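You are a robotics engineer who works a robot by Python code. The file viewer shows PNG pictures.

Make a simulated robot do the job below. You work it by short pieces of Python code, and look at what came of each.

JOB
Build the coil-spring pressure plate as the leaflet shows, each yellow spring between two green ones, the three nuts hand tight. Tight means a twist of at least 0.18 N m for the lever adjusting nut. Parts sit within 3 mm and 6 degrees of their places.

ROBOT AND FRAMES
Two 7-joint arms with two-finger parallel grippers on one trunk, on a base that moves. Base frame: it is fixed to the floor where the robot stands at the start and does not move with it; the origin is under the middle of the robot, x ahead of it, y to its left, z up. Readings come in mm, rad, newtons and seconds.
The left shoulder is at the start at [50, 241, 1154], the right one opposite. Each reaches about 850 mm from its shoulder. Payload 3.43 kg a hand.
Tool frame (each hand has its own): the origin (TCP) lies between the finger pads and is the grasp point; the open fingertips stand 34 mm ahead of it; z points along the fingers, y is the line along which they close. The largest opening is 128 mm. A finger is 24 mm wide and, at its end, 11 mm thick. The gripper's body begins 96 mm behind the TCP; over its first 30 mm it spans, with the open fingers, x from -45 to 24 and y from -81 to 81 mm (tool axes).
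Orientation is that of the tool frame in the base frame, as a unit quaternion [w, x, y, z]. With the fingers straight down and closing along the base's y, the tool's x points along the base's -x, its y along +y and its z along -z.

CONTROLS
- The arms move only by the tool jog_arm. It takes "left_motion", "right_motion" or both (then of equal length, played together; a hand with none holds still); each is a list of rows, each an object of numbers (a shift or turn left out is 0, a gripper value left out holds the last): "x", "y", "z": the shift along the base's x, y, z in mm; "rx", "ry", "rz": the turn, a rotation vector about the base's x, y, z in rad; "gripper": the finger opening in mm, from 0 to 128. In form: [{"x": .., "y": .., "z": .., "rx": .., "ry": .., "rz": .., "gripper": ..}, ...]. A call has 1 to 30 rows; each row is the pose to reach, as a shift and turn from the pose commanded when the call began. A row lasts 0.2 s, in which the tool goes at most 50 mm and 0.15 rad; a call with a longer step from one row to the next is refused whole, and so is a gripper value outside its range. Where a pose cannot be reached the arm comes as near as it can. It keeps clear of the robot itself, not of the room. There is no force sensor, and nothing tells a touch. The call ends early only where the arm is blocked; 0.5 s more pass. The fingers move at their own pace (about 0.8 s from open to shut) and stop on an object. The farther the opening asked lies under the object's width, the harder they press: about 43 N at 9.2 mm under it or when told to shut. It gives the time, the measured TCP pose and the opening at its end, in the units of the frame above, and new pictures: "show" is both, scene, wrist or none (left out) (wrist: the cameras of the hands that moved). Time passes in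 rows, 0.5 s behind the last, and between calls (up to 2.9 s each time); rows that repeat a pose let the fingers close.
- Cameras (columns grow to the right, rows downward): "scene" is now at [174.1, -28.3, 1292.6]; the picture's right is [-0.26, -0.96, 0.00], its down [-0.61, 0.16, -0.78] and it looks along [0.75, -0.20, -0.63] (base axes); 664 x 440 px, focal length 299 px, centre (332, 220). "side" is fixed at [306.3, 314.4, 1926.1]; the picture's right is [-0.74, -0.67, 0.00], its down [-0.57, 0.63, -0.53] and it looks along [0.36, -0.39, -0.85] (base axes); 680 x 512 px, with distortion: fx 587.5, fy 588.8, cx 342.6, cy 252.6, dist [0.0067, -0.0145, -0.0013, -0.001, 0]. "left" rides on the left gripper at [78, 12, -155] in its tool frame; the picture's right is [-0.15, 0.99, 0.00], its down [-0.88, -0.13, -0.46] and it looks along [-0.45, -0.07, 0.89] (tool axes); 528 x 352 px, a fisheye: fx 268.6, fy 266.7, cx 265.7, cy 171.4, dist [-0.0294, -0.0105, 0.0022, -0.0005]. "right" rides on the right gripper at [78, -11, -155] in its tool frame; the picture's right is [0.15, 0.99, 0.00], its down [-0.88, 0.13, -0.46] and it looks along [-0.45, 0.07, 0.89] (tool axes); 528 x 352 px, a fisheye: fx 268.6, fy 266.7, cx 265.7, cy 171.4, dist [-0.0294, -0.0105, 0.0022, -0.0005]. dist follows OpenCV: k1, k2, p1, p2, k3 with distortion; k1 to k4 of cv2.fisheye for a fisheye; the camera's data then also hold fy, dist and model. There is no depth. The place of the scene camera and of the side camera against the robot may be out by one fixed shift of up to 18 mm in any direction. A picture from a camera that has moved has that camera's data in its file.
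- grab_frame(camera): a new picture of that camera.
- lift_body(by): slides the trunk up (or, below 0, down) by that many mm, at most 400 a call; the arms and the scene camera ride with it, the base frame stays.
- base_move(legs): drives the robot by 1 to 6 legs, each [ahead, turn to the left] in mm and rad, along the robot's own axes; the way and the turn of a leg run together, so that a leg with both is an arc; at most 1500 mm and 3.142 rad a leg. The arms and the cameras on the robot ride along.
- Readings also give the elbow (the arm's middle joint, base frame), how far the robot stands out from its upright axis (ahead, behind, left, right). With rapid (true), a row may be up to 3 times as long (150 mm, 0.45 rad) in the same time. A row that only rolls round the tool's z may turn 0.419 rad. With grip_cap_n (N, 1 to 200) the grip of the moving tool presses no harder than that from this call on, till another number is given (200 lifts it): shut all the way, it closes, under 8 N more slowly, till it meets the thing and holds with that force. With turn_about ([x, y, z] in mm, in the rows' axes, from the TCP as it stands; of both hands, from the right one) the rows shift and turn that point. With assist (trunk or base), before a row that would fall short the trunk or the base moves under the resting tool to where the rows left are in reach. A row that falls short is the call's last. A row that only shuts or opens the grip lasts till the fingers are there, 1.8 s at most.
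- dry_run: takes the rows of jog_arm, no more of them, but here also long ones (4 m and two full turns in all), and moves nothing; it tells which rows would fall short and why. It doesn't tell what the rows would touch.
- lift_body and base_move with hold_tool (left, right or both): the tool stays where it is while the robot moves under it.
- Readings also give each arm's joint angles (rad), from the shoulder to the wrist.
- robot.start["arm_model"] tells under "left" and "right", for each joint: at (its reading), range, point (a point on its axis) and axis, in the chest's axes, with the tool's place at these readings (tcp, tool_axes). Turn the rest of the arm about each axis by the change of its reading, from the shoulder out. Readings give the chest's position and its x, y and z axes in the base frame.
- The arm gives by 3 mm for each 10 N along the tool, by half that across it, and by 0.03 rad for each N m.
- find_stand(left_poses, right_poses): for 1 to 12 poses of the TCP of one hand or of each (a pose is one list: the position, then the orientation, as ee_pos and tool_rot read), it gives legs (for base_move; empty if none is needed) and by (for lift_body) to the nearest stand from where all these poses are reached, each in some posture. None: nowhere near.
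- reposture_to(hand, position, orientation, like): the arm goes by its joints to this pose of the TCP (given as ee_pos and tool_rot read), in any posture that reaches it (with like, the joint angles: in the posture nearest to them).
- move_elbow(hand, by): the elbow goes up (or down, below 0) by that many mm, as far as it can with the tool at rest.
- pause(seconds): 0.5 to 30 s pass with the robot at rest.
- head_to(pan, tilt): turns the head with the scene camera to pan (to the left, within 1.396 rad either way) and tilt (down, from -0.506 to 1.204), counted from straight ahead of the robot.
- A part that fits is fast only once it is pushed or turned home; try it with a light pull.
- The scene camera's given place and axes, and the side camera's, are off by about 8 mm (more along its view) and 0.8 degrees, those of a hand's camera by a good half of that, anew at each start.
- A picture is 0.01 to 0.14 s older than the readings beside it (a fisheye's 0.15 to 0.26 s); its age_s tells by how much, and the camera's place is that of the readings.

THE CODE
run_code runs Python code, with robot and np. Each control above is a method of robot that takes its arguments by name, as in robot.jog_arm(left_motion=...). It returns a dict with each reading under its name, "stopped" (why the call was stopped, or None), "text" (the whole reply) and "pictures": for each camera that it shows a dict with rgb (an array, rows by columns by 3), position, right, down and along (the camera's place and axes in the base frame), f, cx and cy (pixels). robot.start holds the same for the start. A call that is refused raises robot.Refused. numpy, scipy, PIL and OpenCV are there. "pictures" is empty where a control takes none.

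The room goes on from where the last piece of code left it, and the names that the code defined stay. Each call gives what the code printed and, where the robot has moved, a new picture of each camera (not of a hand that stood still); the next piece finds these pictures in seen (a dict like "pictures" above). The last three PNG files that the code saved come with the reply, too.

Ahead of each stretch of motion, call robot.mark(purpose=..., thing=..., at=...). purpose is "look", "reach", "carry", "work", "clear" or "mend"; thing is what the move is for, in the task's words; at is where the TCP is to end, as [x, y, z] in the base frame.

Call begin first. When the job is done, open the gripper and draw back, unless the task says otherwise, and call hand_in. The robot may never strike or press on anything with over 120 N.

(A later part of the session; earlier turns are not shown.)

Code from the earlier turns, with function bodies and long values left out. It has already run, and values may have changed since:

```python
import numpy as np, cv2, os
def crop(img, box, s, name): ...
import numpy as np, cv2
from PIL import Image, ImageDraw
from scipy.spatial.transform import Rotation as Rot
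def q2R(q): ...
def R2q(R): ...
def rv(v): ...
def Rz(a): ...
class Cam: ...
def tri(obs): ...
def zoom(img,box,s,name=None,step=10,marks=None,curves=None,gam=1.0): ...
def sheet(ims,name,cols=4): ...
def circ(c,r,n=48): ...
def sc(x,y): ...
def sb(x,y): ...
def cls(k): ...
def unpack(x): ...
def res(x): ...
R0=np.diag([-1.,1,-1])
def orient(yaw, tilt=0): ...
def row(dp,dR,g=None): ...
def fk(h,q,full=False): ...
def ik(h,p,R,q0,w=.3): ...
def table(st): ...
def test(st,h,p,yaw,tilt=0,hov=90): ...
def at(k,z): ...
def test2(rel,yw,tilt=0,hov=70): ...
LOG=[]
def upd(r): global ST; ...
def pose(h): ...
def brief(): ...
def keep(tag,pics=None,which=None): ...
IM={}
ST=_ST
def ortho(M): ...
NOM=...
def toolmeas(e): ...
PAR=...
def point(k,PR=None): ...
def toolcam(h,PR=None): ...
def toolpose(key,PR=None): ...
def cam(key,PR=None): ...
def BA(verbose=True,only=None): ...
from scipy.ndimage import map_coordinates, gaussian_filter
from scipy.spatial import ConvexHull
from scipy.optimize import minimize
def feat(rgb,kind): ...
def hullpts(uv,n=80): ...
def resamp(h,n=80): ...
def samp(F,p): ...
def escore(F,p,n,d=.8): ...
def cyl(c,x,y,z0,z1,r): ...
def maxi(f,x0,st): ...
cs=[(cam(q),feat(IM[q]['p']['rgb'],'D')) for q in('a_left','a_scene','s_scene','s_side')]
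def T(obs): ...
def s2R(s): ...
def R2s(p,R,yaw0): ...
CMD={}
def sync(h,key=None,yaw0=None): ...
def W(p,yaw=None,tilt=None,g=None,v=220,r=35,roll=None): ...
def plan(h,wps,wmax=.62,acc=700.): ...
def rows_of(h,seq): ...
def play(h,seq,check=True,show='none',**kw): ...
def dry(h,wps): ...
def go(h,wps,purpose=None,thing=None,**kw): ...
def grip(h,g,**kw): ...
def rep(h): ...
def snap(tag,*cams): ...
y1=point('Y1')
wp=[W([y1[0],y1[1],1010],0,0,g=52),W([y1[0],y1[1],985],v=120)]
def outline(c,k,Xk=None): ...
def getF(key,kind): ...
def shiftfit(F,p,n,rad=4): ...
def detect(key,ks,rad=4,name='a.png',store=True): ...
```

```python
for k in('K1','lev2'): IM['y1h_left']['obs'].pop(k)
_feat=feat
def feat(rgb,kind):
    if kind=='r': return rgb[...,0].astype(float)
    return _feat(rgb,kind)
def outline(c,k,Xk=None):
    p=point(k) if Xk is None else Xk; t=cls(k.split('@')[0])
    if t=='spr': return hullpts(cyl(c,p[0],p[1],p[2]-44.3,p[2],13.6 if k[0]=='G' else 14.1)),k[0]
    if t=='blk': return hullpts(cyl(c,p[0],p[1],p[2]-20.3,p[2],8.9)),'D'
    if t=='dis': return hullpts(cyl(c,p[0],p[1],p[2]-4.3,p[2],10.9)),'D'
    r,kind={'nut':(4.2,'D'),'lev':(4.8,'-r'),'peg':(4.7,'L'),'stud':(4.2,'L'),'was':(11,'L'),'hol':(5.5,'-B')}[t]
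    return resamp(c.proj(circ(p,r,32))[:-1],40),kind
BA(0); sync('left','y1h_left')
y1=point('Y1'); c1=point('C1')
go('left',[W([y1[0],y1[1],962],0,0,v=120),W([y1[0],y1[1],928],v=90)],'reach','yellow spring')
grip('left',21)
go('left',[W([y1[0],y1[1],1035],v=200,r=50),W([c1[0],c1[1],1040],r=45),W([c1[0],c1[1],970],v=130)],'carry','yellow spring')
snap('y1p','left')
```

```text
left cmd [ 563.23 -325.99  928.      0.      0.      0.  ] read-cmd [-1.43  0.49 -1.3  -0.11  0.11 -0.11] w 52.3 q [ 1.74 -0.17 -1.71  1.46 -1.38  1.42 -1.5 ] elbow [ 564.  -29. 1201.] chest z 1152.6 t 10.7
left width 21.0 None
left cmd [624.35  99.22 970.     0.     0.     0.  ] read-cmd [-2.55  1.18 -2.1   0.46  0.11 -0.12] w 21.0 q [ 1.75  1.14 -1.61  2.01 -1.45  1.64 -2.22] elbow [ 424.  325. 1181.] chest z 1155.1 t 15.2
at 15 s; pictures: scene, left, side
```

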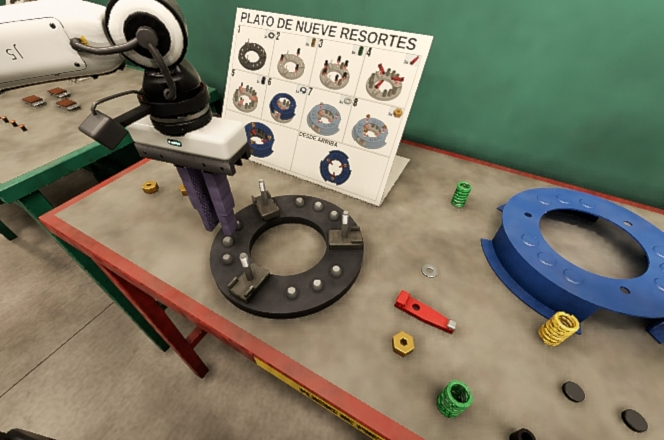

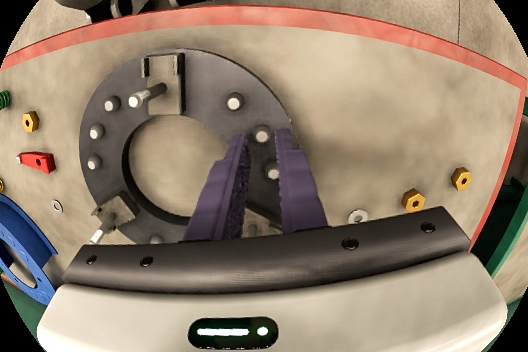

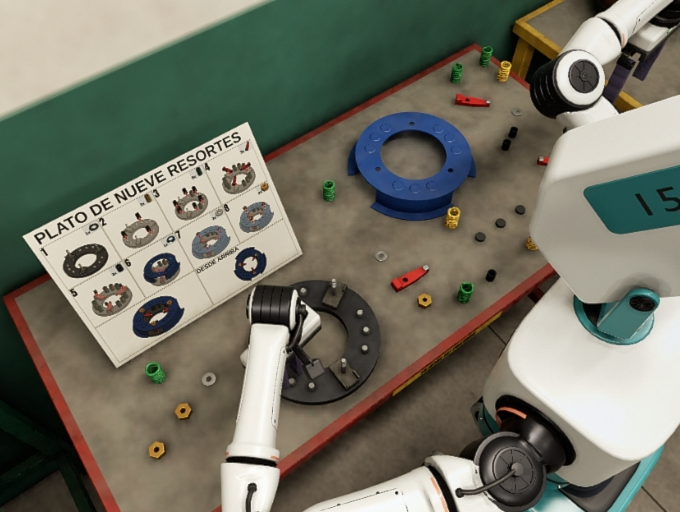

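```python
keep('m1',which=['scene','side'])
im1=zoom(seen['scene']['rgb'],(500,280,620,380),7,gam=.8)
im2=zoom(seen['side']['rgb'],(410,180,500,270),7,gam=.8)
sheet([im1,im2],'a.png',2)
c=cam('y1h_left'); p,R=toolpose('y1h_left'); tc=toolcam('left')
cur=[tc.proj([[12,s*26,-34],[12,s*26,34],[-12,s*26,34],[-12,s*26,-34]]) for s in(-1,1)]
im1=zoom(IM['y1h_left']['p']['rgb'],(190,90,350,250),5,gam=.7,curves=cur)
cur=[tc.proj([[12,s*10.5,-34],[12,s*10.5,34],[-12,s*10.5,34],[-12,s*10.5,-34]]) for s in(-1,1)]
im2=zoom(IM['y1p_left']['p']['rgb'],(190,90,350,250),5,gam=.7,curves=cur)
sheet([im1,im2],'b.png',2)
for l in LOG[-4:]: print(l['text'][:330],'\n')
print(os.listdir('pics'))
```

```text
clock: 9.6
left_ee_pos: [564.0, -325.7, 985.7]
left_tool_rot: [-0.001, 0.0, 1.0, 0.002]
left_width: 52.3
left_joint angles: [1.836, -0.18, -1.62, 1.403, -1.295, 1.525, -1.534]
left_elbow: [555.7, -29.8, 1234.4]
right_ee_pos: [496.2, -716.5, 1137.2]
right_tool_rot: [0.0, 0.019, 1.0, 0.0]
right_width: 128.2
right_joint angles: [2. 

clock: 10.7
left_ee_pos: [561.8, -325.5, 926.7]
left_tool_rot: [0.001, 0.001, 1.0, -0.001]
left_width: 52.3
left_joint angles: [1.744, -0.171, -1.71, 1.459, -1.382, 1.421, -1.499]
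left_elbow: [564.1, -28.7, 1201.4]
right_ee_pos: [496.1, -716.5, 1137.2]
right_tool_rot: [0.0, 0.019, 1.0, 0.0]
right_width: 128.2
right_joint angles: 

clock: 11.7
left_ee_pos: [562.6, -323.9, 926.4]
left_tool_rot: [0.002, -0.004, 1.0, -0.001]
left_width: 21.0
left_joint angles: [1.745, -0.173, -1.709, 1.457, -1.382, 1.422, -1.492]
left_elbow: [565.0, -29.6, 1201.5]
right_ee_pos: [496.1, -716.5, 1137.1]
right_tool_rot: [0.0, 0.019, 1.0, 0.0]
right_width: 128.2
right_joint angle 

clock: 15.2
left_ee_pos: [621.8, 100.4, 967.9]
left_tool_rot: [0.001, -0.004, 1.0, -0.001]
left_width: 21.0
left_joint angles: [1.749, 1.141, -1.613, 2.012, -1.45, 1.644, -2.222]
left_elbow: [424.4, 325.1, 1181.3]
right_ee_pos: [496.1, -716.5, 1137.2]
right_tool_rot: [0.0, 0.019, 1.0, 0.0]
right_width: 128.2
right_joint angles:  

['001_scene.png', '054_left.png', '065_left.png', '053_scene.png', '001_right.png', '036_side.json', '054_scene.json', '036_scene.png', '058_left.png', '000_scene.png', '053_scene.json', '051_scene.json', '052_scene.json', '000_left.json', '001_right.json', '036_scene.json', '000_left.png', '008_left.png', '036_left.png', '059_scene.png', '008_side.json', '051_left.json', '066_right.png', '000_scene.json', '059_side.png', '065_left.json', '051_side.png', '059_left.png', '054_right.png', '059_right.json', '059_right.png', '058_left.json', '054_scene.png', '001_side.png', '059_scene.json', '001_side.json', '054_side.json', '008_left.json', '051_right.json', '036_right.png', '051_scene.png', '000_right.png', '001_left.png', '066_scene.json', '001_left.json', '059_side.json', '054_left.json', '066_left.json', '008_scene.png', '051_left.png', '036_right.json', '054_side.png', '066_scene.png', '066_left.png', '066_side.png', '052_scene.png', '051_side.json', '066_right.json',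 '036_side.png', '000_side.json', '051_right.png', '008_side.png', '066_side.json', '008_scene.json', '036_left.json', '059_left.json', '054_right.json', '008_right.json', '001_scene.json', '000_right.json', '000_side.png', '008_right.png']
at 15 s; pictures: a.png, b.png
```

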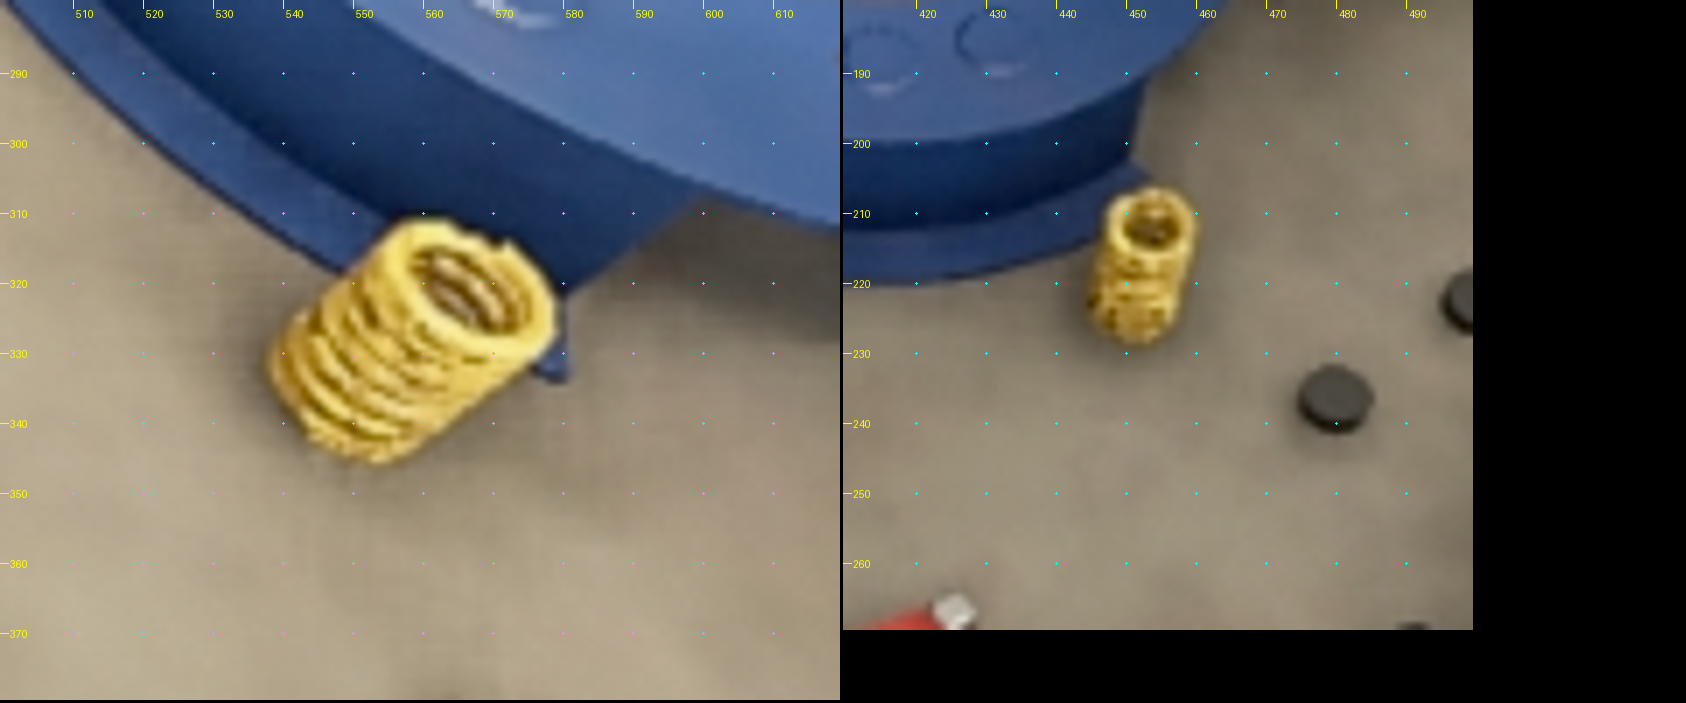

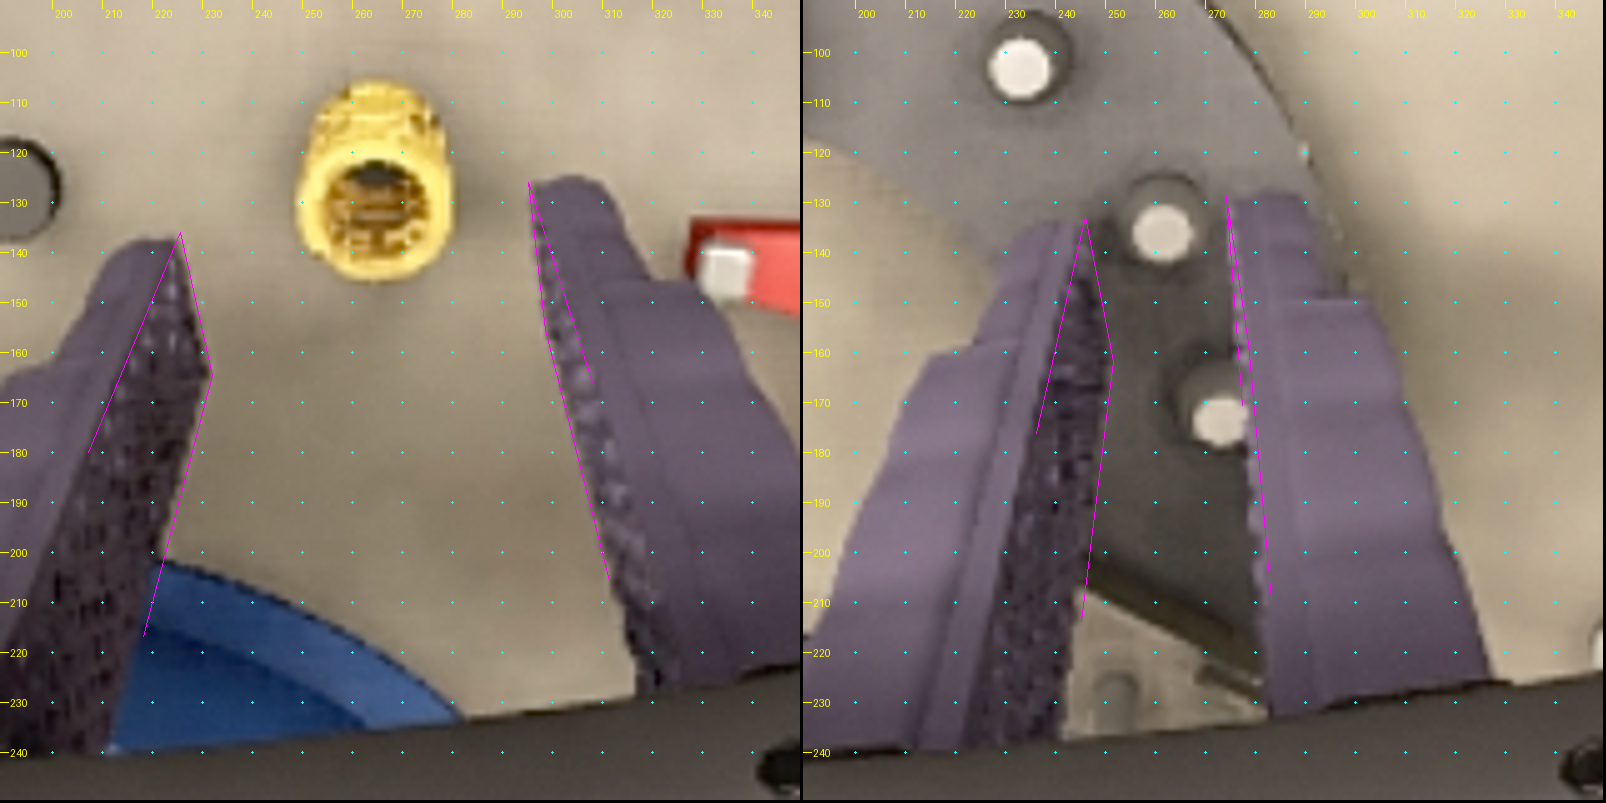

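```python
PAR['i_m1_scene']=PAR['i_a_scene'].copy()
print(T({'m1_scene':(566.7,320.7),'m1_side':(453.5,211.6)}))
Xn=T({'m1_scene':(566.7,320.7),'m1_side':(453.5,211.6)})[0]
PAR['x_Y1b']=Xn[:2].copy()
detect('m1_scene',['Y1b','G','G3','G4','nut1','lev1','disk1','disk2','hole3','A0','A1','A2'],name=None)
detect('m1_side',['Y1b'],name=None)
detect('y1p_left',['A0','A1','A2','C0','C1','C2','S0','S1','nut1','nut2','nut3','lev1','washA'])
BA(2); print(point('Y1b'),point('Y1'),toolpose('y1p_left')[0],CMD['left'])
cc=np.mean([point(k) for k in('hole1','hole2','hole3')],0); print(cc,np.linalg.norm((cc-point('Y1b'))[:2]),cam('m1_side').onz((455,204.5),880),cam('m1_scene').onz((580.5,333.7),879))
```

```text
(array([ 627.06, -388.91,  921.  ]), [array([-0.1,  0. ]), array([ 0., -0.])])
m1_scene {'Y1b': ([0.1, 0.3], 61), 'G': ([0.4, 0.2], 92), 'G3': ([0.3, -0.5], 91), 'G4': ([4.1, 0.5], 0), 'nut1': ([-0.0, 0.2], 99), 'lev1': ([0.3, 0.5], 102), 'disk1': ([0.5, -0.0], 66), 'disk2': ([0.6, 0.1], 74), 'hole3': ([-1.3, 1.1], 40), 'A0': ([0.1, 0.1], 92), 'A1': ([0.1, -0.0], 99), 'A2': ([0.2, -0.1], 97)}
m1_side {'Y1b': ([0.5, 0.5], 57)}
y1p_left {'A0': ([-0.8, 1.1], 116), 'A1': ([-0.9, 1.2], 117), 'A2': ([-0.7, 1.1], 121), 'C0': ([-1.7, 1.3], 85), 'C1': ([-1.6, 1.0], 82), 'C2': ([-1.5, 1.2], 123), 'S0': ([-2.1, 1.5], 72), 'S1': ([0.9, -3.6], 53), 'nut1': ([-0.1, 1.1], 153), 'nut2': ([-0.6, 1.1], 104), 'nut3': ([-0.2, 0.9], 122), 'lev1': ([-0.1, 0.7], 141), 'washA': ([-0.2, 0.6], 60)}
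rms 1.01 506
geo [98.032, 92.115, 22.005] sd [0.17 0.2  0.05]
i_a_left [-0.07 -0.41 -0.35] [-1.64  0.12 -0.22] sd [0.48 0.48 0.49] [1.11 1.34 0.88]
i_a_right [-0.37  0.34  0.04] [-0.17  0.07  0.66] sd [0.64 0.65 0.68] [1.28 1.4  1.19]
i_a_scene [-0.01 -0.13  0.08] [-0.32  0.23  0.08] sd [0.62 0.63 0.55] [1.05 1.19 0.98]
i_m1_scene [-0.25  0.05  0.08] [-0.07 -0.59  0.18] sd [0.63 0.63 0.58] [1.15 1.26 1.06]
i_s_left [ 0.15  0.28 -0.27] [ 0.6  -0.23  1.45] sd [0.61 0.57 0.65] [1.15 1.38 1.05]
i_s_right [ 0.6  -0.2   0.19] [-0.02 -0.25 -0.87] sd [0.63 0.59 0.69] [1.27 1.38 1.18]
i_s_scene [ 0.21  0.04 -0.25] [ 0.14 -0.14 -0.29] sd [0.76 0.75 0.6 ] [1.15 1.17 1.03]
i_y1h_left [ 0.19 -0.84  0.83] [ 1.34  0.05 -0.53] sd [0.48 0.48 0.52] [1.25 1.43 0.97]
i_y1p_left [-0.47  0.94 -0.29] [-1.09  0.5  -0.72] sd [0.53 0.54 0.49] [1.12 1.37 0.97]
m_left [4.   3.6  3.89] [ 1.24 -8.46  1.4 ] sd [0.33 0.6  1.56] [1.9  1.18 1.24]
m_right [-0.41  2.68 -1.86] [-2.02 -3.93  4.72] sd [0.45 0.7  1.59] [2.46 1.71 1.47]
m_scene [-4.17  7.71  0.07] [18.68 13.31 -8.35] sd [1.96 3.14 3.08] [1.59 1.55 1.28]
m_side [-0.16 -1.83 -0.59] [-0.15 -3.53 -1.32] sd [2.59 2.84 3.91] [1.99 2.   1.34]
plate [656.271, 5.918, 2.948] sd [0.78 0.52 0.  ]
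shift [-1.519, -6.976, -5.103] sd [1.99 1.97 4.18]
tip [11.497, 34.05, 64.164] sd [0.17 0.94 0.47]
{'z_blk': (897.4, 1.7), 'z_dis': (881.4, 1.6), 'z_hol': (926.2, 1.8), 'z_lev': (886.4, 1.6), 'z_nut': (889.7, 1.6), 'z_peg': (905.8, 1.6), 'z_spr': (921.6, 1.6), 'z_stud': (962.9, 1.6), 'z_was': (878.4, 1.6)}
s_scene {'washC': [1.0, -0.7]}
s_left {'Y2': [-1.3, -0.3]}
y1p_left {'S1': [-1.5, 4.3]}
m1_scene {'G4': [-3.8, -0.3], 'hole3': [1.2, -0.7]}
[ 626.27 -388.75  921.61] [ 563.21 -326.19  921.61] [622.18 100.82 968.17] [624.35  99.22 970.     0.     0.     0.  ]
[ 789.26 -453.91  926.16] 175.53198831906397 [ 649.35 -435.51  880.  ] [ 643.44 -430.78  879.  ]
at 15 s; pictures: a.png
```

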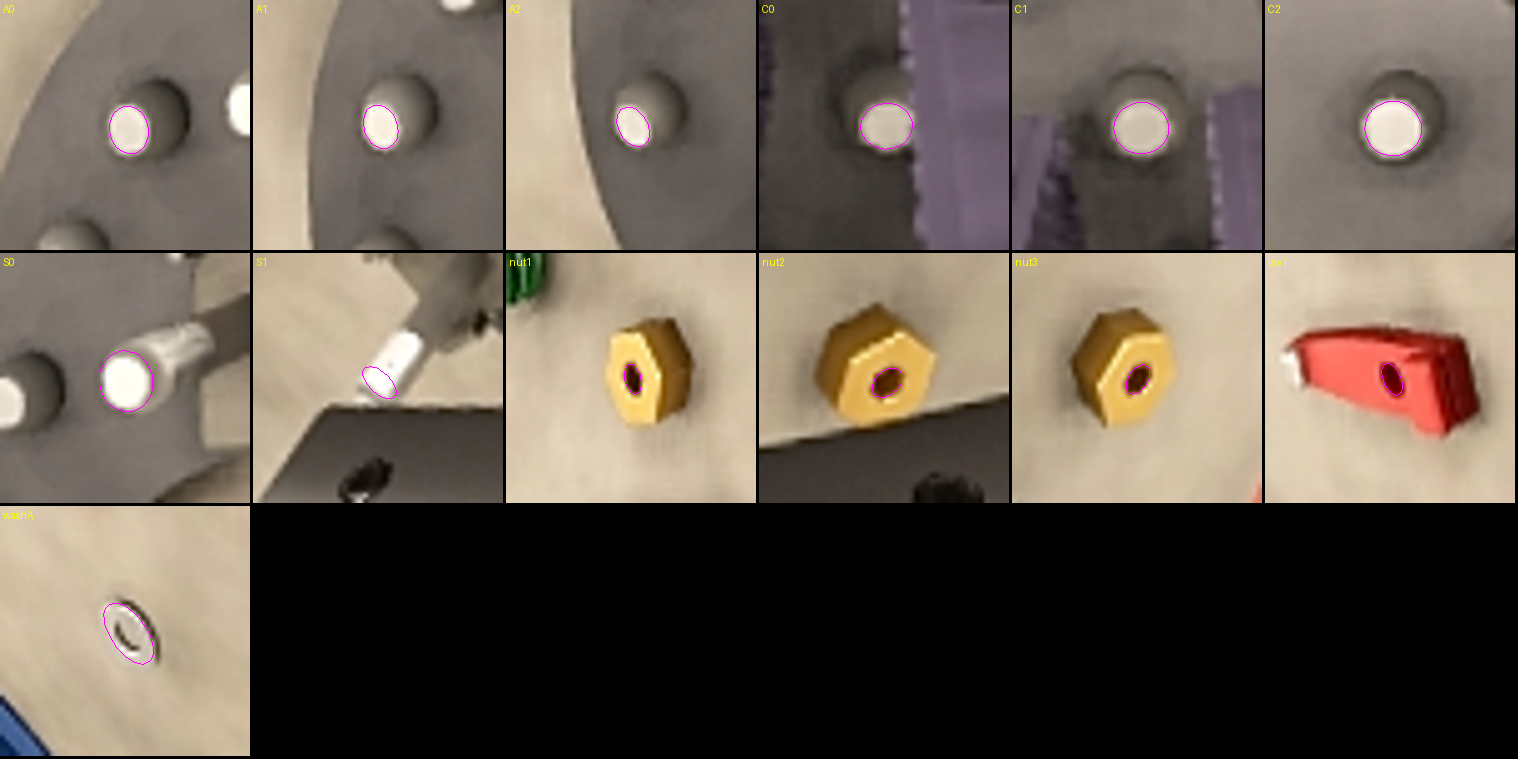

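```python
IM['y1p_left']['obs'].pop('S1'); IM['m1_scene']['obs'].pop('G4'); IM['m1_scene']['obs'].pop('hole3'); BA(0)
sync('left','y1p_left')
g4=point('G4'); print(g4)
wp=[W([630,105,1030],g=52,r=40),W([g4[0],g4[1],1025],30,0,r=30),W([g4[0],g4[1],980],v=120)]
print(dry('left',wp))
go('left',wp,'reach','green spring')
snap('g4h','left')
detect('g4h_left',['G4','washC','nut2','nut3','C0','C1','C2','B0','B1','B2','S2'])
```

```text
[818.73 253.07 921.62]
every row is in reach
left cmd [818.73 253.07 980.    30.     0.     0.  ] read-cmd [ 0.37  0.33  2.4  -0.2   0.08 -0.14] w 52.1 q [ 1.71  0.73 -1.63  0.71 -1.53  1.67 -2.6 ] elbow [ 521.  238. 1186.] chest z 1153.9 t 17.4
g4h_left {'G4': ([-0.3, 1.0], 88), 'washC': ([0.5, 2.3], 44), 'nut2': ([-1.5, 1.2], 105), 'nut3': ([-1.4, 0.3], 129), 'C0': ([-1.5, 1.1], 2), 'C1': ([4.2, -4.4], 1), 'C2': ([4.1, -3.9], 1), 'B0': ([3.0, 3.4], 43), 'B1': ([2.1, 0.9], 103), 'B2': ([2.1, 1.0], 106), 'S2': ([4.5, -1.1], 0)}
at 17 s; pictures: scene, left, side, a.png
```

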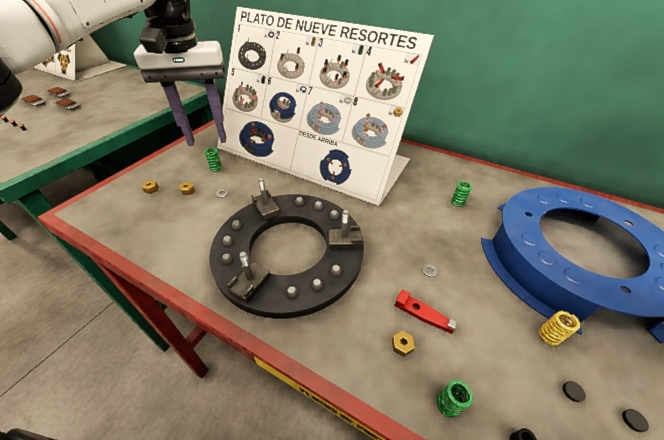

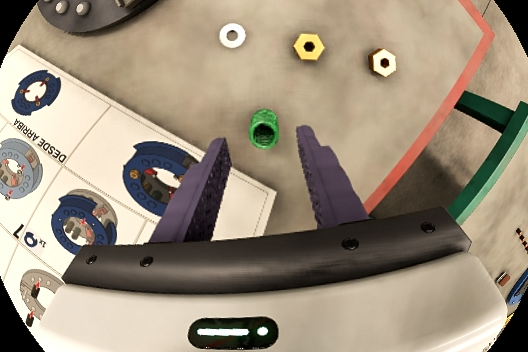

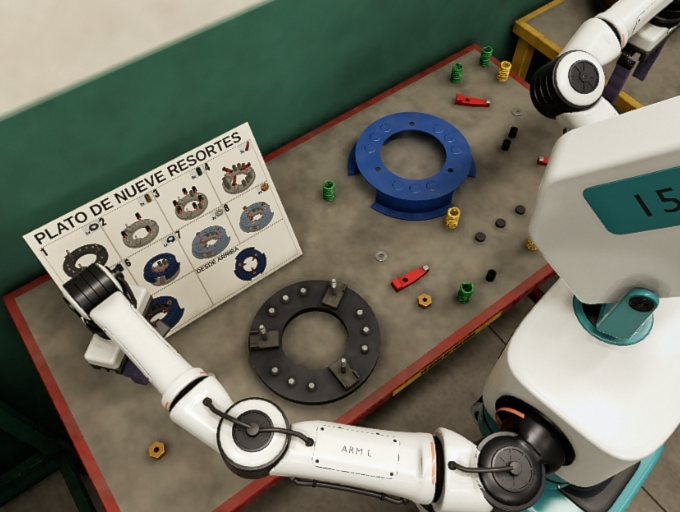

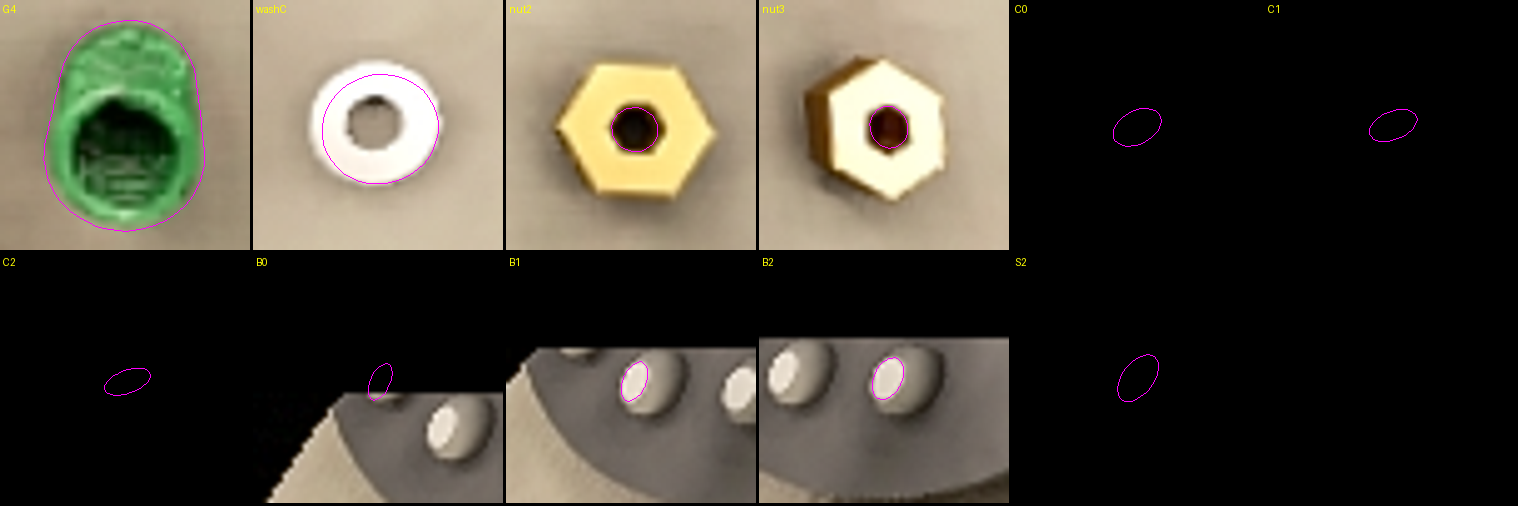

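```python
RAD={'nut':(4.5,'D'),'lev':(4.8,'-r'),'peg':(4.7,'L'),'stud':(4.2,'L'),'was':(12,'L'),'hol':(5.5,'-B')}
def outline(c,k,Xk=None):
    p=point(k) if Xk is None else Xk; t=cls(k.split('@')[0])
    if t=='spr': return hullpts(cyl(c,p[0],p[1],p[2]-44.3,p[2],13.6 if k[0]=='G' else 14.1)),k[0]
    if t=='blk': return hullpts(cyl(c,p[0],p[1],p[2]-20.3,p[2],8.9)),'D'
    if t=='dis': return hullpts(cyl(c,p[0],p[1],p[2]-4.3,p[2],10.9)),'D'
    r,kind=RAD[t]
    return resamp(c.proj(circ(p,r,32))[:-1],40),kind
def detect(key,ks,rad=4,name='a.png',thr=45):
    c=cam(key); ims=[]; out={}; H,Wd=IM[key]['p']['rgb'].shape[:2]; IM[key]['obs']={}
    for k in ks:
        (p,n),kind=outline(c,k)
        if p.min()<2 or p[:,0].max()>Wd-3 or p[:,1].max()>H-3: continue
        sh,s=shiftfit(getF(key,kind),p,n,rad); uv=c.proj(point(k))+sh; ok=s>(thr if kind!='Y' else 30) and np.abs(sh).max()<rad; out[k if ok else '!'+k]=(sh.round(1).tolist(),round(s))
        if ok: IM[key]['obs'][k]=uv
        m=(p+sh).mean(0); im=zoom(IM[key]['p']['rgb'],(round(m[0])-25,round(m[1])-25,round(m[0])+25,round(m[1])+25),4,step=0,curves=[np.vstack([p,p[:1]])+sh],gam=.8); ImageDraw.Draw(im).text((3,3),k+('' if ok else ' REJ'),fill=(255,255,0)); ims.append(im)
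    print(key,out)
    if name and ims: sheet(ims,name,7)
detect('g4h_left',['G4','washC','nut2','nut3','B1','B2'],name=None)
BA(0); sync('left','g4h_left'); g4=point('G4'); print(g4,CMD['left'])
go('left',[W([g4[0],g4[1],960],30,0,v=120),W([g4[0],g4[1],928],v=90)],'reach','green spring')
snap('g4g','left')
def held(key,kind,r,z0,z1,x0=(0,0),name='b.png',fitz=False,box=(200,80,330,230)):
    # cylinder along the tool's z between z0..z1 (tool frame): fit x,y
    h=IM[key]['cam']; tc=toolcam(h); F=getF(key,kind)
    f=lambda x:escore(F,*hullpts(cyl(tc,x[0],x[1],z0+(x[2] if fitz else 0),z1+(x[2] if fitz else 0),r)))
    best=max([(f([a,b,0]),a,b) for a in np.arange(-6,6.1,1.5)+x0[0] for b in np.arange(-3,3.1,1.5)+x0[1]])
    x,s=maxi(f,list(best[1:])+([0] if fitz else []),[.7,.7]+([1.5] if fitz else [])); dz=x[2] if fitz else 0
    p,n=hullpts(cyl(tc,x[0],x[1],z0+dz,z1+dz,r))
    if name: zoom(IM[key]['p']['rgb'],box,6,name,curves=[np.vstack([p,p[:1]]),tc.proj(circ([x[0],x[1],z0+dz],r))],gam=.8)
    print('in tool',x,round(s)); return x
held('g4g_left','G',13.6,928-921.6,928-877.3)
```

```text
g4h_left {'G4': ([-0.3, 1.0], 88), 'washC': ([-0.5, 1.1], 87), 'nut2': ([-1.1, 1.1], 129), 'nut3': ([-1.6, 0.7], 158), 'B2': ([2.1, 1.0], 106)}
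[819.62 253.35 921.18] [818.14 252.87 984.89  29.85   0.04  -0.19]
left cmd [819.62 253.35 928.    30.     0.     0.  ] read-cmd [ 1.18  1.35 -3.6  -0.2   0.08 -0.14] w 52.1 q [ 1.6   0.73 -1.63  0.72 -1.53  1.56 -2.6 ] elbow [ 518.  241. 1159.] chest z 1153.9 t 18.7
in tool [-0.78  0.35] 94
at 19 s; pictures: scene, left, side, b.png
```

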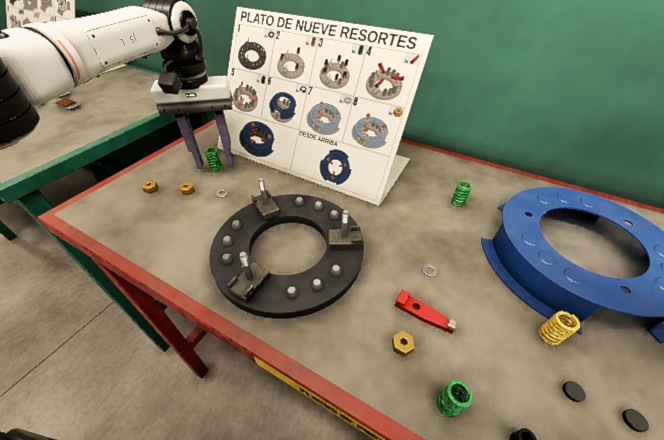

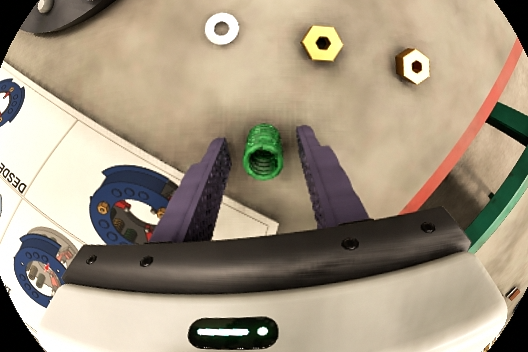

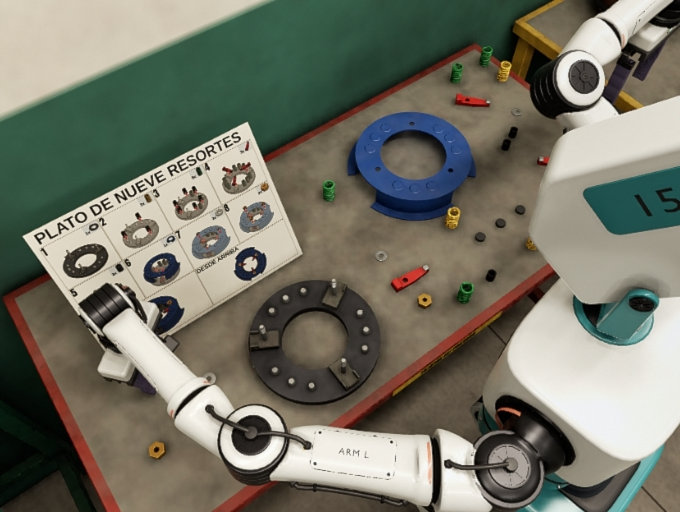

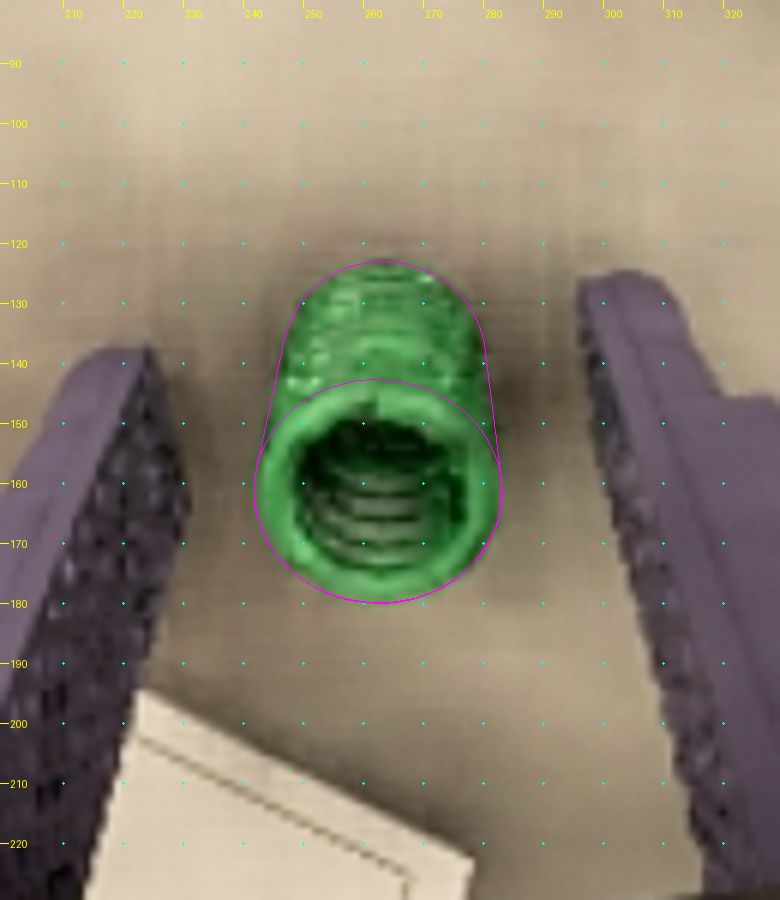

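```python
grip('left',0,grip_cap_n=7); rep('left')
snap('g4c','left'); held('g4c_left','G',13.6,926-921.6,926-877.3)
detect('g4g_left',['G4','washC','nut2','nut3','B1','B2'],name=None); BA(1,only=['g4g_left']); print(toolpose('g4g_left')[0])
```

```text
left width 26.0 None
left cmd [819.62 253.35 928.    30.     0.     0.  ] read-cmd [ 1.48  0.95 -3.7  -0.2   0.28  0.16] w 26.0 q [ 1.61  0.73 -1.63  0.72 -1.53  1.56 -2.59] elbow [ 518.  240. 1157.] chest z 1153.9 t 21.0
in tool [ 0.11 -0.69] 86
g4g_left {'G4': ([0.8, 1.6], 97), 'washC': ([0.4, 0.9], 71), 'nut2': ([1.1, 1.0], 108), 'nut3': ([1.6, 1.3], 145)}
rms 0.62 14
i_g4g_left [-0.48 -0.77 -1.22] [-0.43 -0.27  0.13] sd [0.14 0.17 0.39] [1.45 1.48 1.19]
[820.85 253.27 923.22]
at 21 s; pictures: scene, left, side, b.png
```

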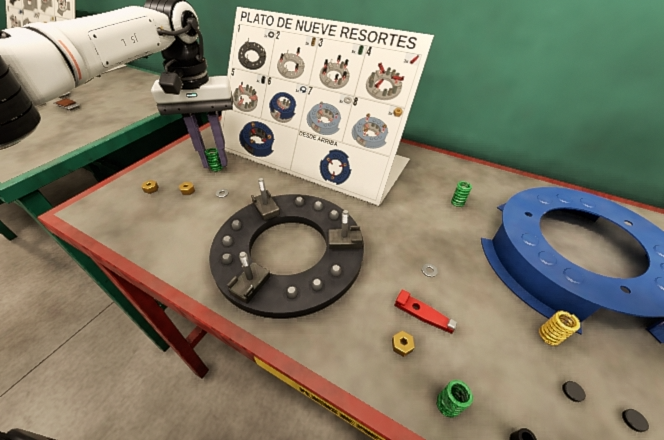

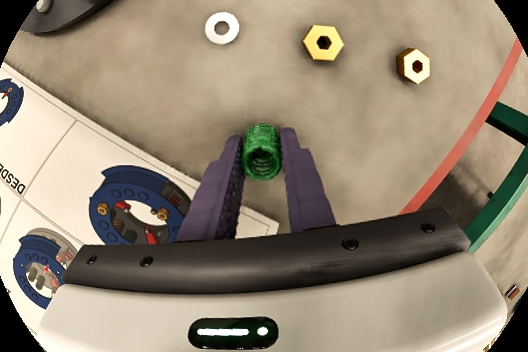

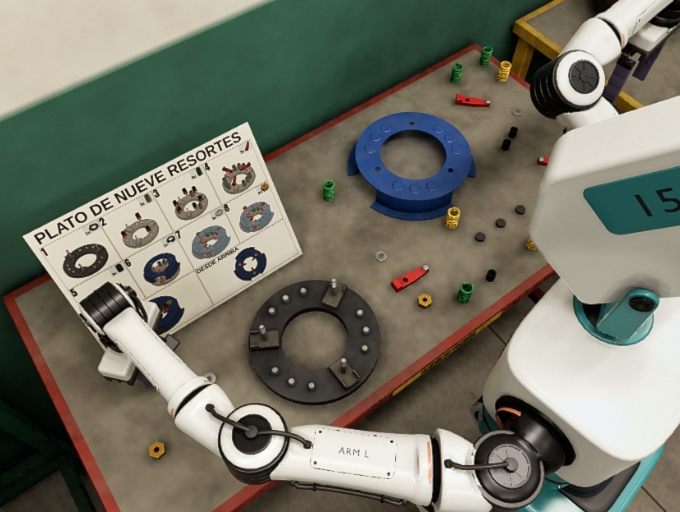

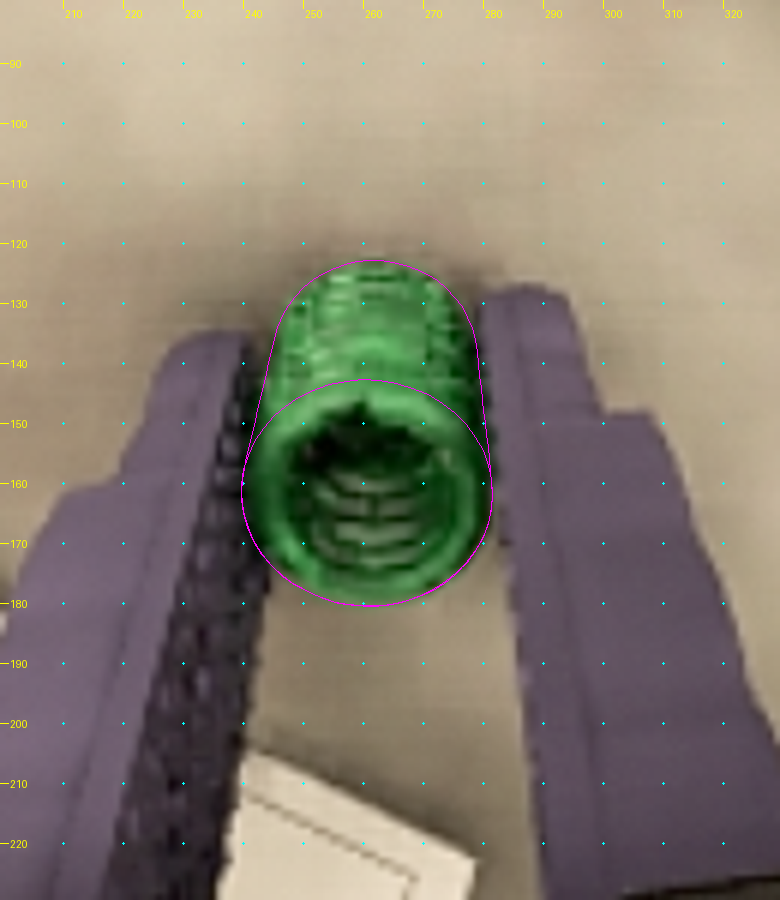

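```python
sync('left','g4g_left'); HOLD={'left':dict(dz=46.3,xy=np.array([.3,-.3]))}
go('left',[W([819,253,990],v=160,r=40),W([745,205,1040])],'carry','green spring')
def torel(p,R):
    b=ST['robot x, y, heading']; Rb=Rz(b[2]); return Rb.T@(np.array(p,float)-np.array(ST['chest position'])),Rb.T@R
def toabs(p): return np.array(p)@Rz(ST['robot x, y, heading'][2]).T+np.array(ST['chest position'])
y2=point('Y2')
tgt=[y2[0],y2[1],1030]; Rt=orient(-135)
for q0 in ([1.8,1.2,-1.5,2.2,-1.4,1.7,0],[2.0,1.2,-1.6,2.2,-1.2,1.7,0],[1.9,1.3,-1.9,2.2,-1.2,1.5,0]):
    q,e=ik('right',*torel(tgt,Rt),q0); print(q,e,toabs(fk('right',q,True)[2][3]))
q,e=ik('right',*torel(tgt,Rt),[1.8,1.2,-1.5,2.2,-1.4,1.7,0]); qa=np.array(ST['right_joint angles'])
for t in np.linspace(0,1,11):
    p,R,pts,_=fk('right',qa+(q-qa)*t,True); print(round(t,1),toabs(p),R[:,2],'elbow',toabs(pts[3]),'cam',toabs(p+R@[90,-11,-155]))
qR=q
```

```text
left cmd [ 745.    205.   1040.     29.82    0.17   -0.19] read-cmd [-1.2   0.5   0.   -0.02  0.36  0.4 ] w 26.3 q [ 1.85  0.96 -1.61  1.29 -1.48  1.8  -2.24] elbow [ 461.  294. 1207.] chest z 1153.2 t 22.5
[ 1.92  1.3  -1.43  2.44 -1.14  1.8   0.38] 0.0003394790656499397 [ 334.69 -720.28 1191.13]
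[ 2.07  1.3  -1.59  2.44 -1.13  1.76  0.36] 0.00029697833997499915 [ 329.24 -720.26 1201.6 ]
[ 2.19  1.3  -1.72  2.44 -1.12  1.73  0.34] 0.00035049359000689654 [ 324.67 -719.86 1210.52]
0.0 [ 495.67 -715.71 1137.91] [ 0. -0. -1.] elbow [ 517.79 -422.35 1310.92] cam [ 405.29 -723.04 1292.91]
0.1 [ 355.86 -732.04 1180.41] [-0.19 -0.04 -0.98] elbow [ 515.14 -463.75 1310.33] cam [ 298.67 -709.49 1349.13]
0.2 [ 240.35 -686.56 1224.24] [-0.36  0.03 -0.93] elbow [ 508.31 -503.07 1306.73] cam [ 220.37 -653.25 1399.56]
0.3 [ 172.71 -599.3  1262.36] [-0.44  0.18 -0.88] elbow [ 497.87 -539.98 1300.28] cam [ 183.34 -571.51 1439.45]
0.4 [ 162.25 -498.13 1287.13] [-0.41  0.35 -0.84] elbow [ 484.23 -574.37 1291.16] cam [ 190.53 -483.84 1463.89]
0.5 [ 202.64 -410.28 1292.07] [-0.3   0.47 -0.83] elbow [ 467.58 -606.21 1279.49] cam [ 235.65 -407.63 1468.56]
0.6 [ 275.44 -355.09 1273.62] [-0.15  0.5  -0.85] elbow [ 447.9  -635.44 1265.43] cam [ 305.65 -354.89 1450.63]
0.7 [ 356.76 -340.13 1232.35] [-0.01  0.44 -0.9 ] elbow [ 425.01 -661.91 1249.2 ] cam [ 384.11 -330.81 1409.59]
0.8 [ 424.39 -361.41 1172.85] [ 0.06  0.31 -0.95] elbow [ 398.65 -685.28 1231.1 ] cam [ 454.57 -333.81 1347.71]
0.9 [ 463.08 -406.79 1102.58] [ 0.06  0.15 -0.99] elbow [ 368.57 -704.98 1211.55] cam [ 503.53 -356.8  1270.24]
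1.0 [ 466.73 -460.73 1030.  ] [-0.  0. -1.] elbow [ 334.69 -720.28 1191.13] cam [ 522.59 -389.32 1185.  ]
at 22 s; pictures: scene, left, side
```

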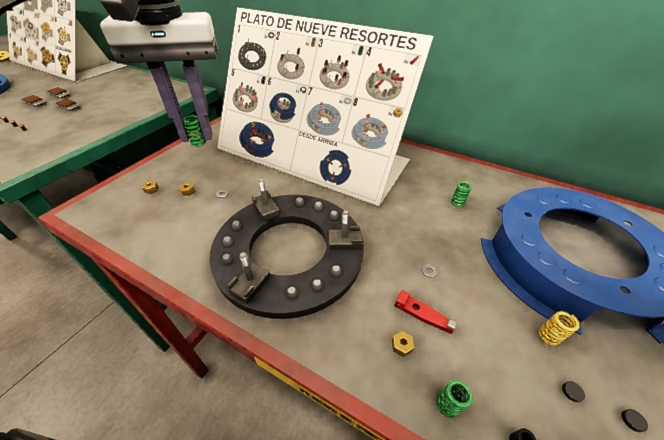

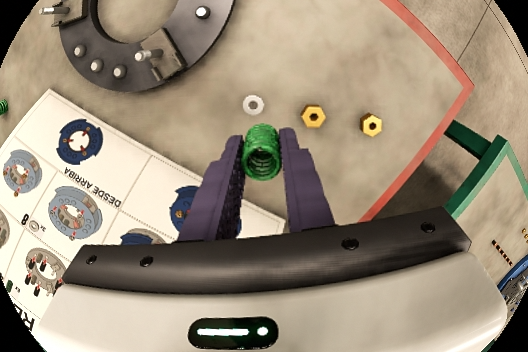

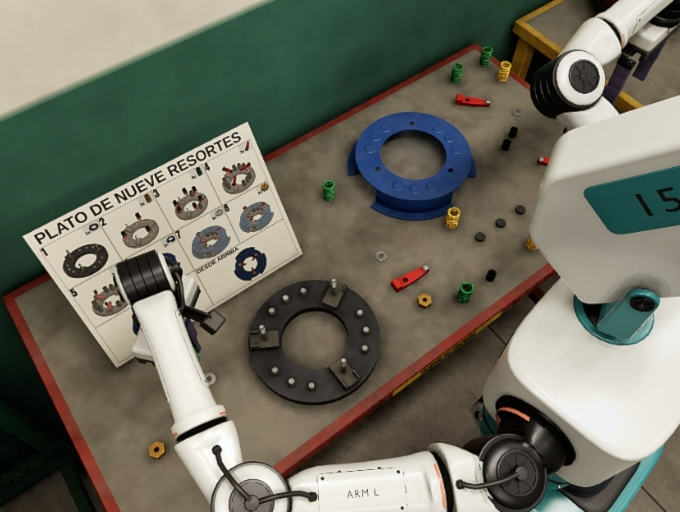

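```python
y1=point('Y1b'); tgt=[float(y1[0]),float(y1[1]),1040.]; Rt=orient(-110)
q,e=ik('right',*torel(tgt,Rt),[1.9,.6,-1.5,1.7,-1.4,1.8,0]); print(q,e)
robot.mark(purpose='mend',thing='yellow spring',at=tgt)
try:
    r=upd(robot.reposture_to(hand='right',position=tgt,orientation=[float(a) for a in R2q(Rt)],like=[float(a) for a in q]))
    print(r['text']); CMD['right']=np.array([*tgt,-110,0,0.]); rep('right')
except robot.Refused as ex: print('refused',ex)
```

```text
[ 1.82  0.78 -1.48  1.86 -1.32  1.77 -0.15] 0.0001775263254377149
refused it found no way there; nothing moved
at 22 s; pictures: scene, side
```

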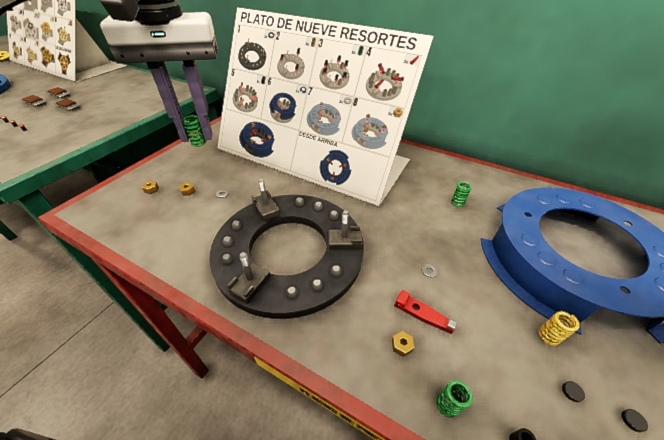

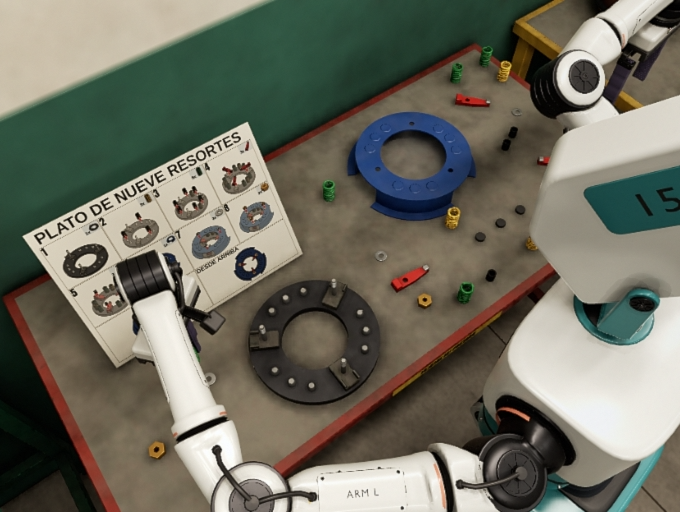

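```python
def dev(qa,qb):
    ps=np.array([toabs(fk('right',qa+(qb-qa)*t)[0]) for t in np.linspace(0,1,21)]); a,b=ps[0],ps[-1]; d=b-a
    t=np.clip((ps-a)@d/(d@d+1e-9),0,1); return np.linalg.norm(ps-a-t[:,None]*d,axis=1).max(),np.linalg.norm(np.diff(ps,axis=0),axis=1).sum(),ps[:,2].min()
res_=[]
goal=np.array([y1[0],y1[1],985])
for x in (620,680,740,800):
  for y in (-420,-520,-620,-720):
    for z in (1040,1130):
      for yw in (-110,-200,-260):
        for q3 in (-1.0,-1.5):
            q,e=ik('right',*torel([x,y,z],orient(yw)),[1.8,.6,q3,1.2,-1.2,1.8,(-yw-110)/57.3],w=1.)
            if e>1: continue
            dv,L,zm=dev(qa,q); res_.append((dv,L+np.linalg.norm(goal-[x,y,z]),x,y,z,yw,q,zm))
res_.sort(key=lambda r:r[0])
for r in res_[:12]: print(np.round(r[:2]),r[2:],)
print()
for r in sorted([r for r in res_ if r[0]<260],key=lambda r:r[1])[:8]: print(np.round(r[:2]),r[2:],)
```

```text
[ 439. 1254.] (620, -420, 1040, -110, array([ 1.62,  0.85, -1.22,  1.89, -1.41,  1.92, -0.18]), 1040.0017980828816)
[ 439. 1254.] (620, -420, 1040, -260, array([ 1.62,  0.85, -1.22,  1.89, -1.41,  1.92,  2.43]), 1040.0017990677654)
[ 439. 1254.] (620, -420, 1040, -200, array([ 1.62,  0.85, -1.22,  1.89, -1.41,  1.92,  1.39]), 1040.0017988423417)
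[ 440. 1310.] (620, -420, 1130, -110, array([ 1.93,  0.79, -1.35,  1.73, -1.22,  1.99, -0.22]), 1129.9995174070443)
[ 440. 1310.] (620, -420, 1130, -260, array([ 1.93,  0.79, -1.35,  1.73, -1.22,  1.99,  2.4 ]), 1129.9995185761632)
[ 440. 1310.] (620, -420, 1130, -200, array([ 1.93,  0.79, -1.35,  1.73, -1.22,  1.99,  1.35]), 1129.9995174865721)
[ 443. 1365.] (620, -520, 1040, -110, array([ 1.59,  1.08, -1.2 ,  1.84, -1.45,  1.95, -0.48]), 1040.0019196384983)
[ 443. 1365.] (620, -520, 1040, -260, array([ 1.59,  1.08, -1.2 ,  1.84, -1.45,  1.95,  2.14]), 1040.0019210112928)
[ 443. 1365.] (620, -520, 1040, -200, array([ 1.59,  1.08, -1.2 ,  1.84, -1.45,  1.95,  1.1 ]), 1040.0019205741196)
[ 443. 1534.] (620, -620, 1040, -110, array([ 1.59,  1.24, -1.21,  1.68, -1.52,  1.95, -0.8 ]), 1040.0016744699153)
[ 443. 1534.] (620, -620, 1040, -200, array([ 1.59,  1.24, -1.21,  1.68, -1.52,  1.95,  0.77]), 1040.0016755253762)
[ 443. 1534.] (620, -620, 1040, -260, array([ 1.59,  1.24, -1.21,  1.68, -1.52,  1.95,  1.82]), 1040.0016763756348)
at 22 s; pictures: none, as the robot has not moved
```

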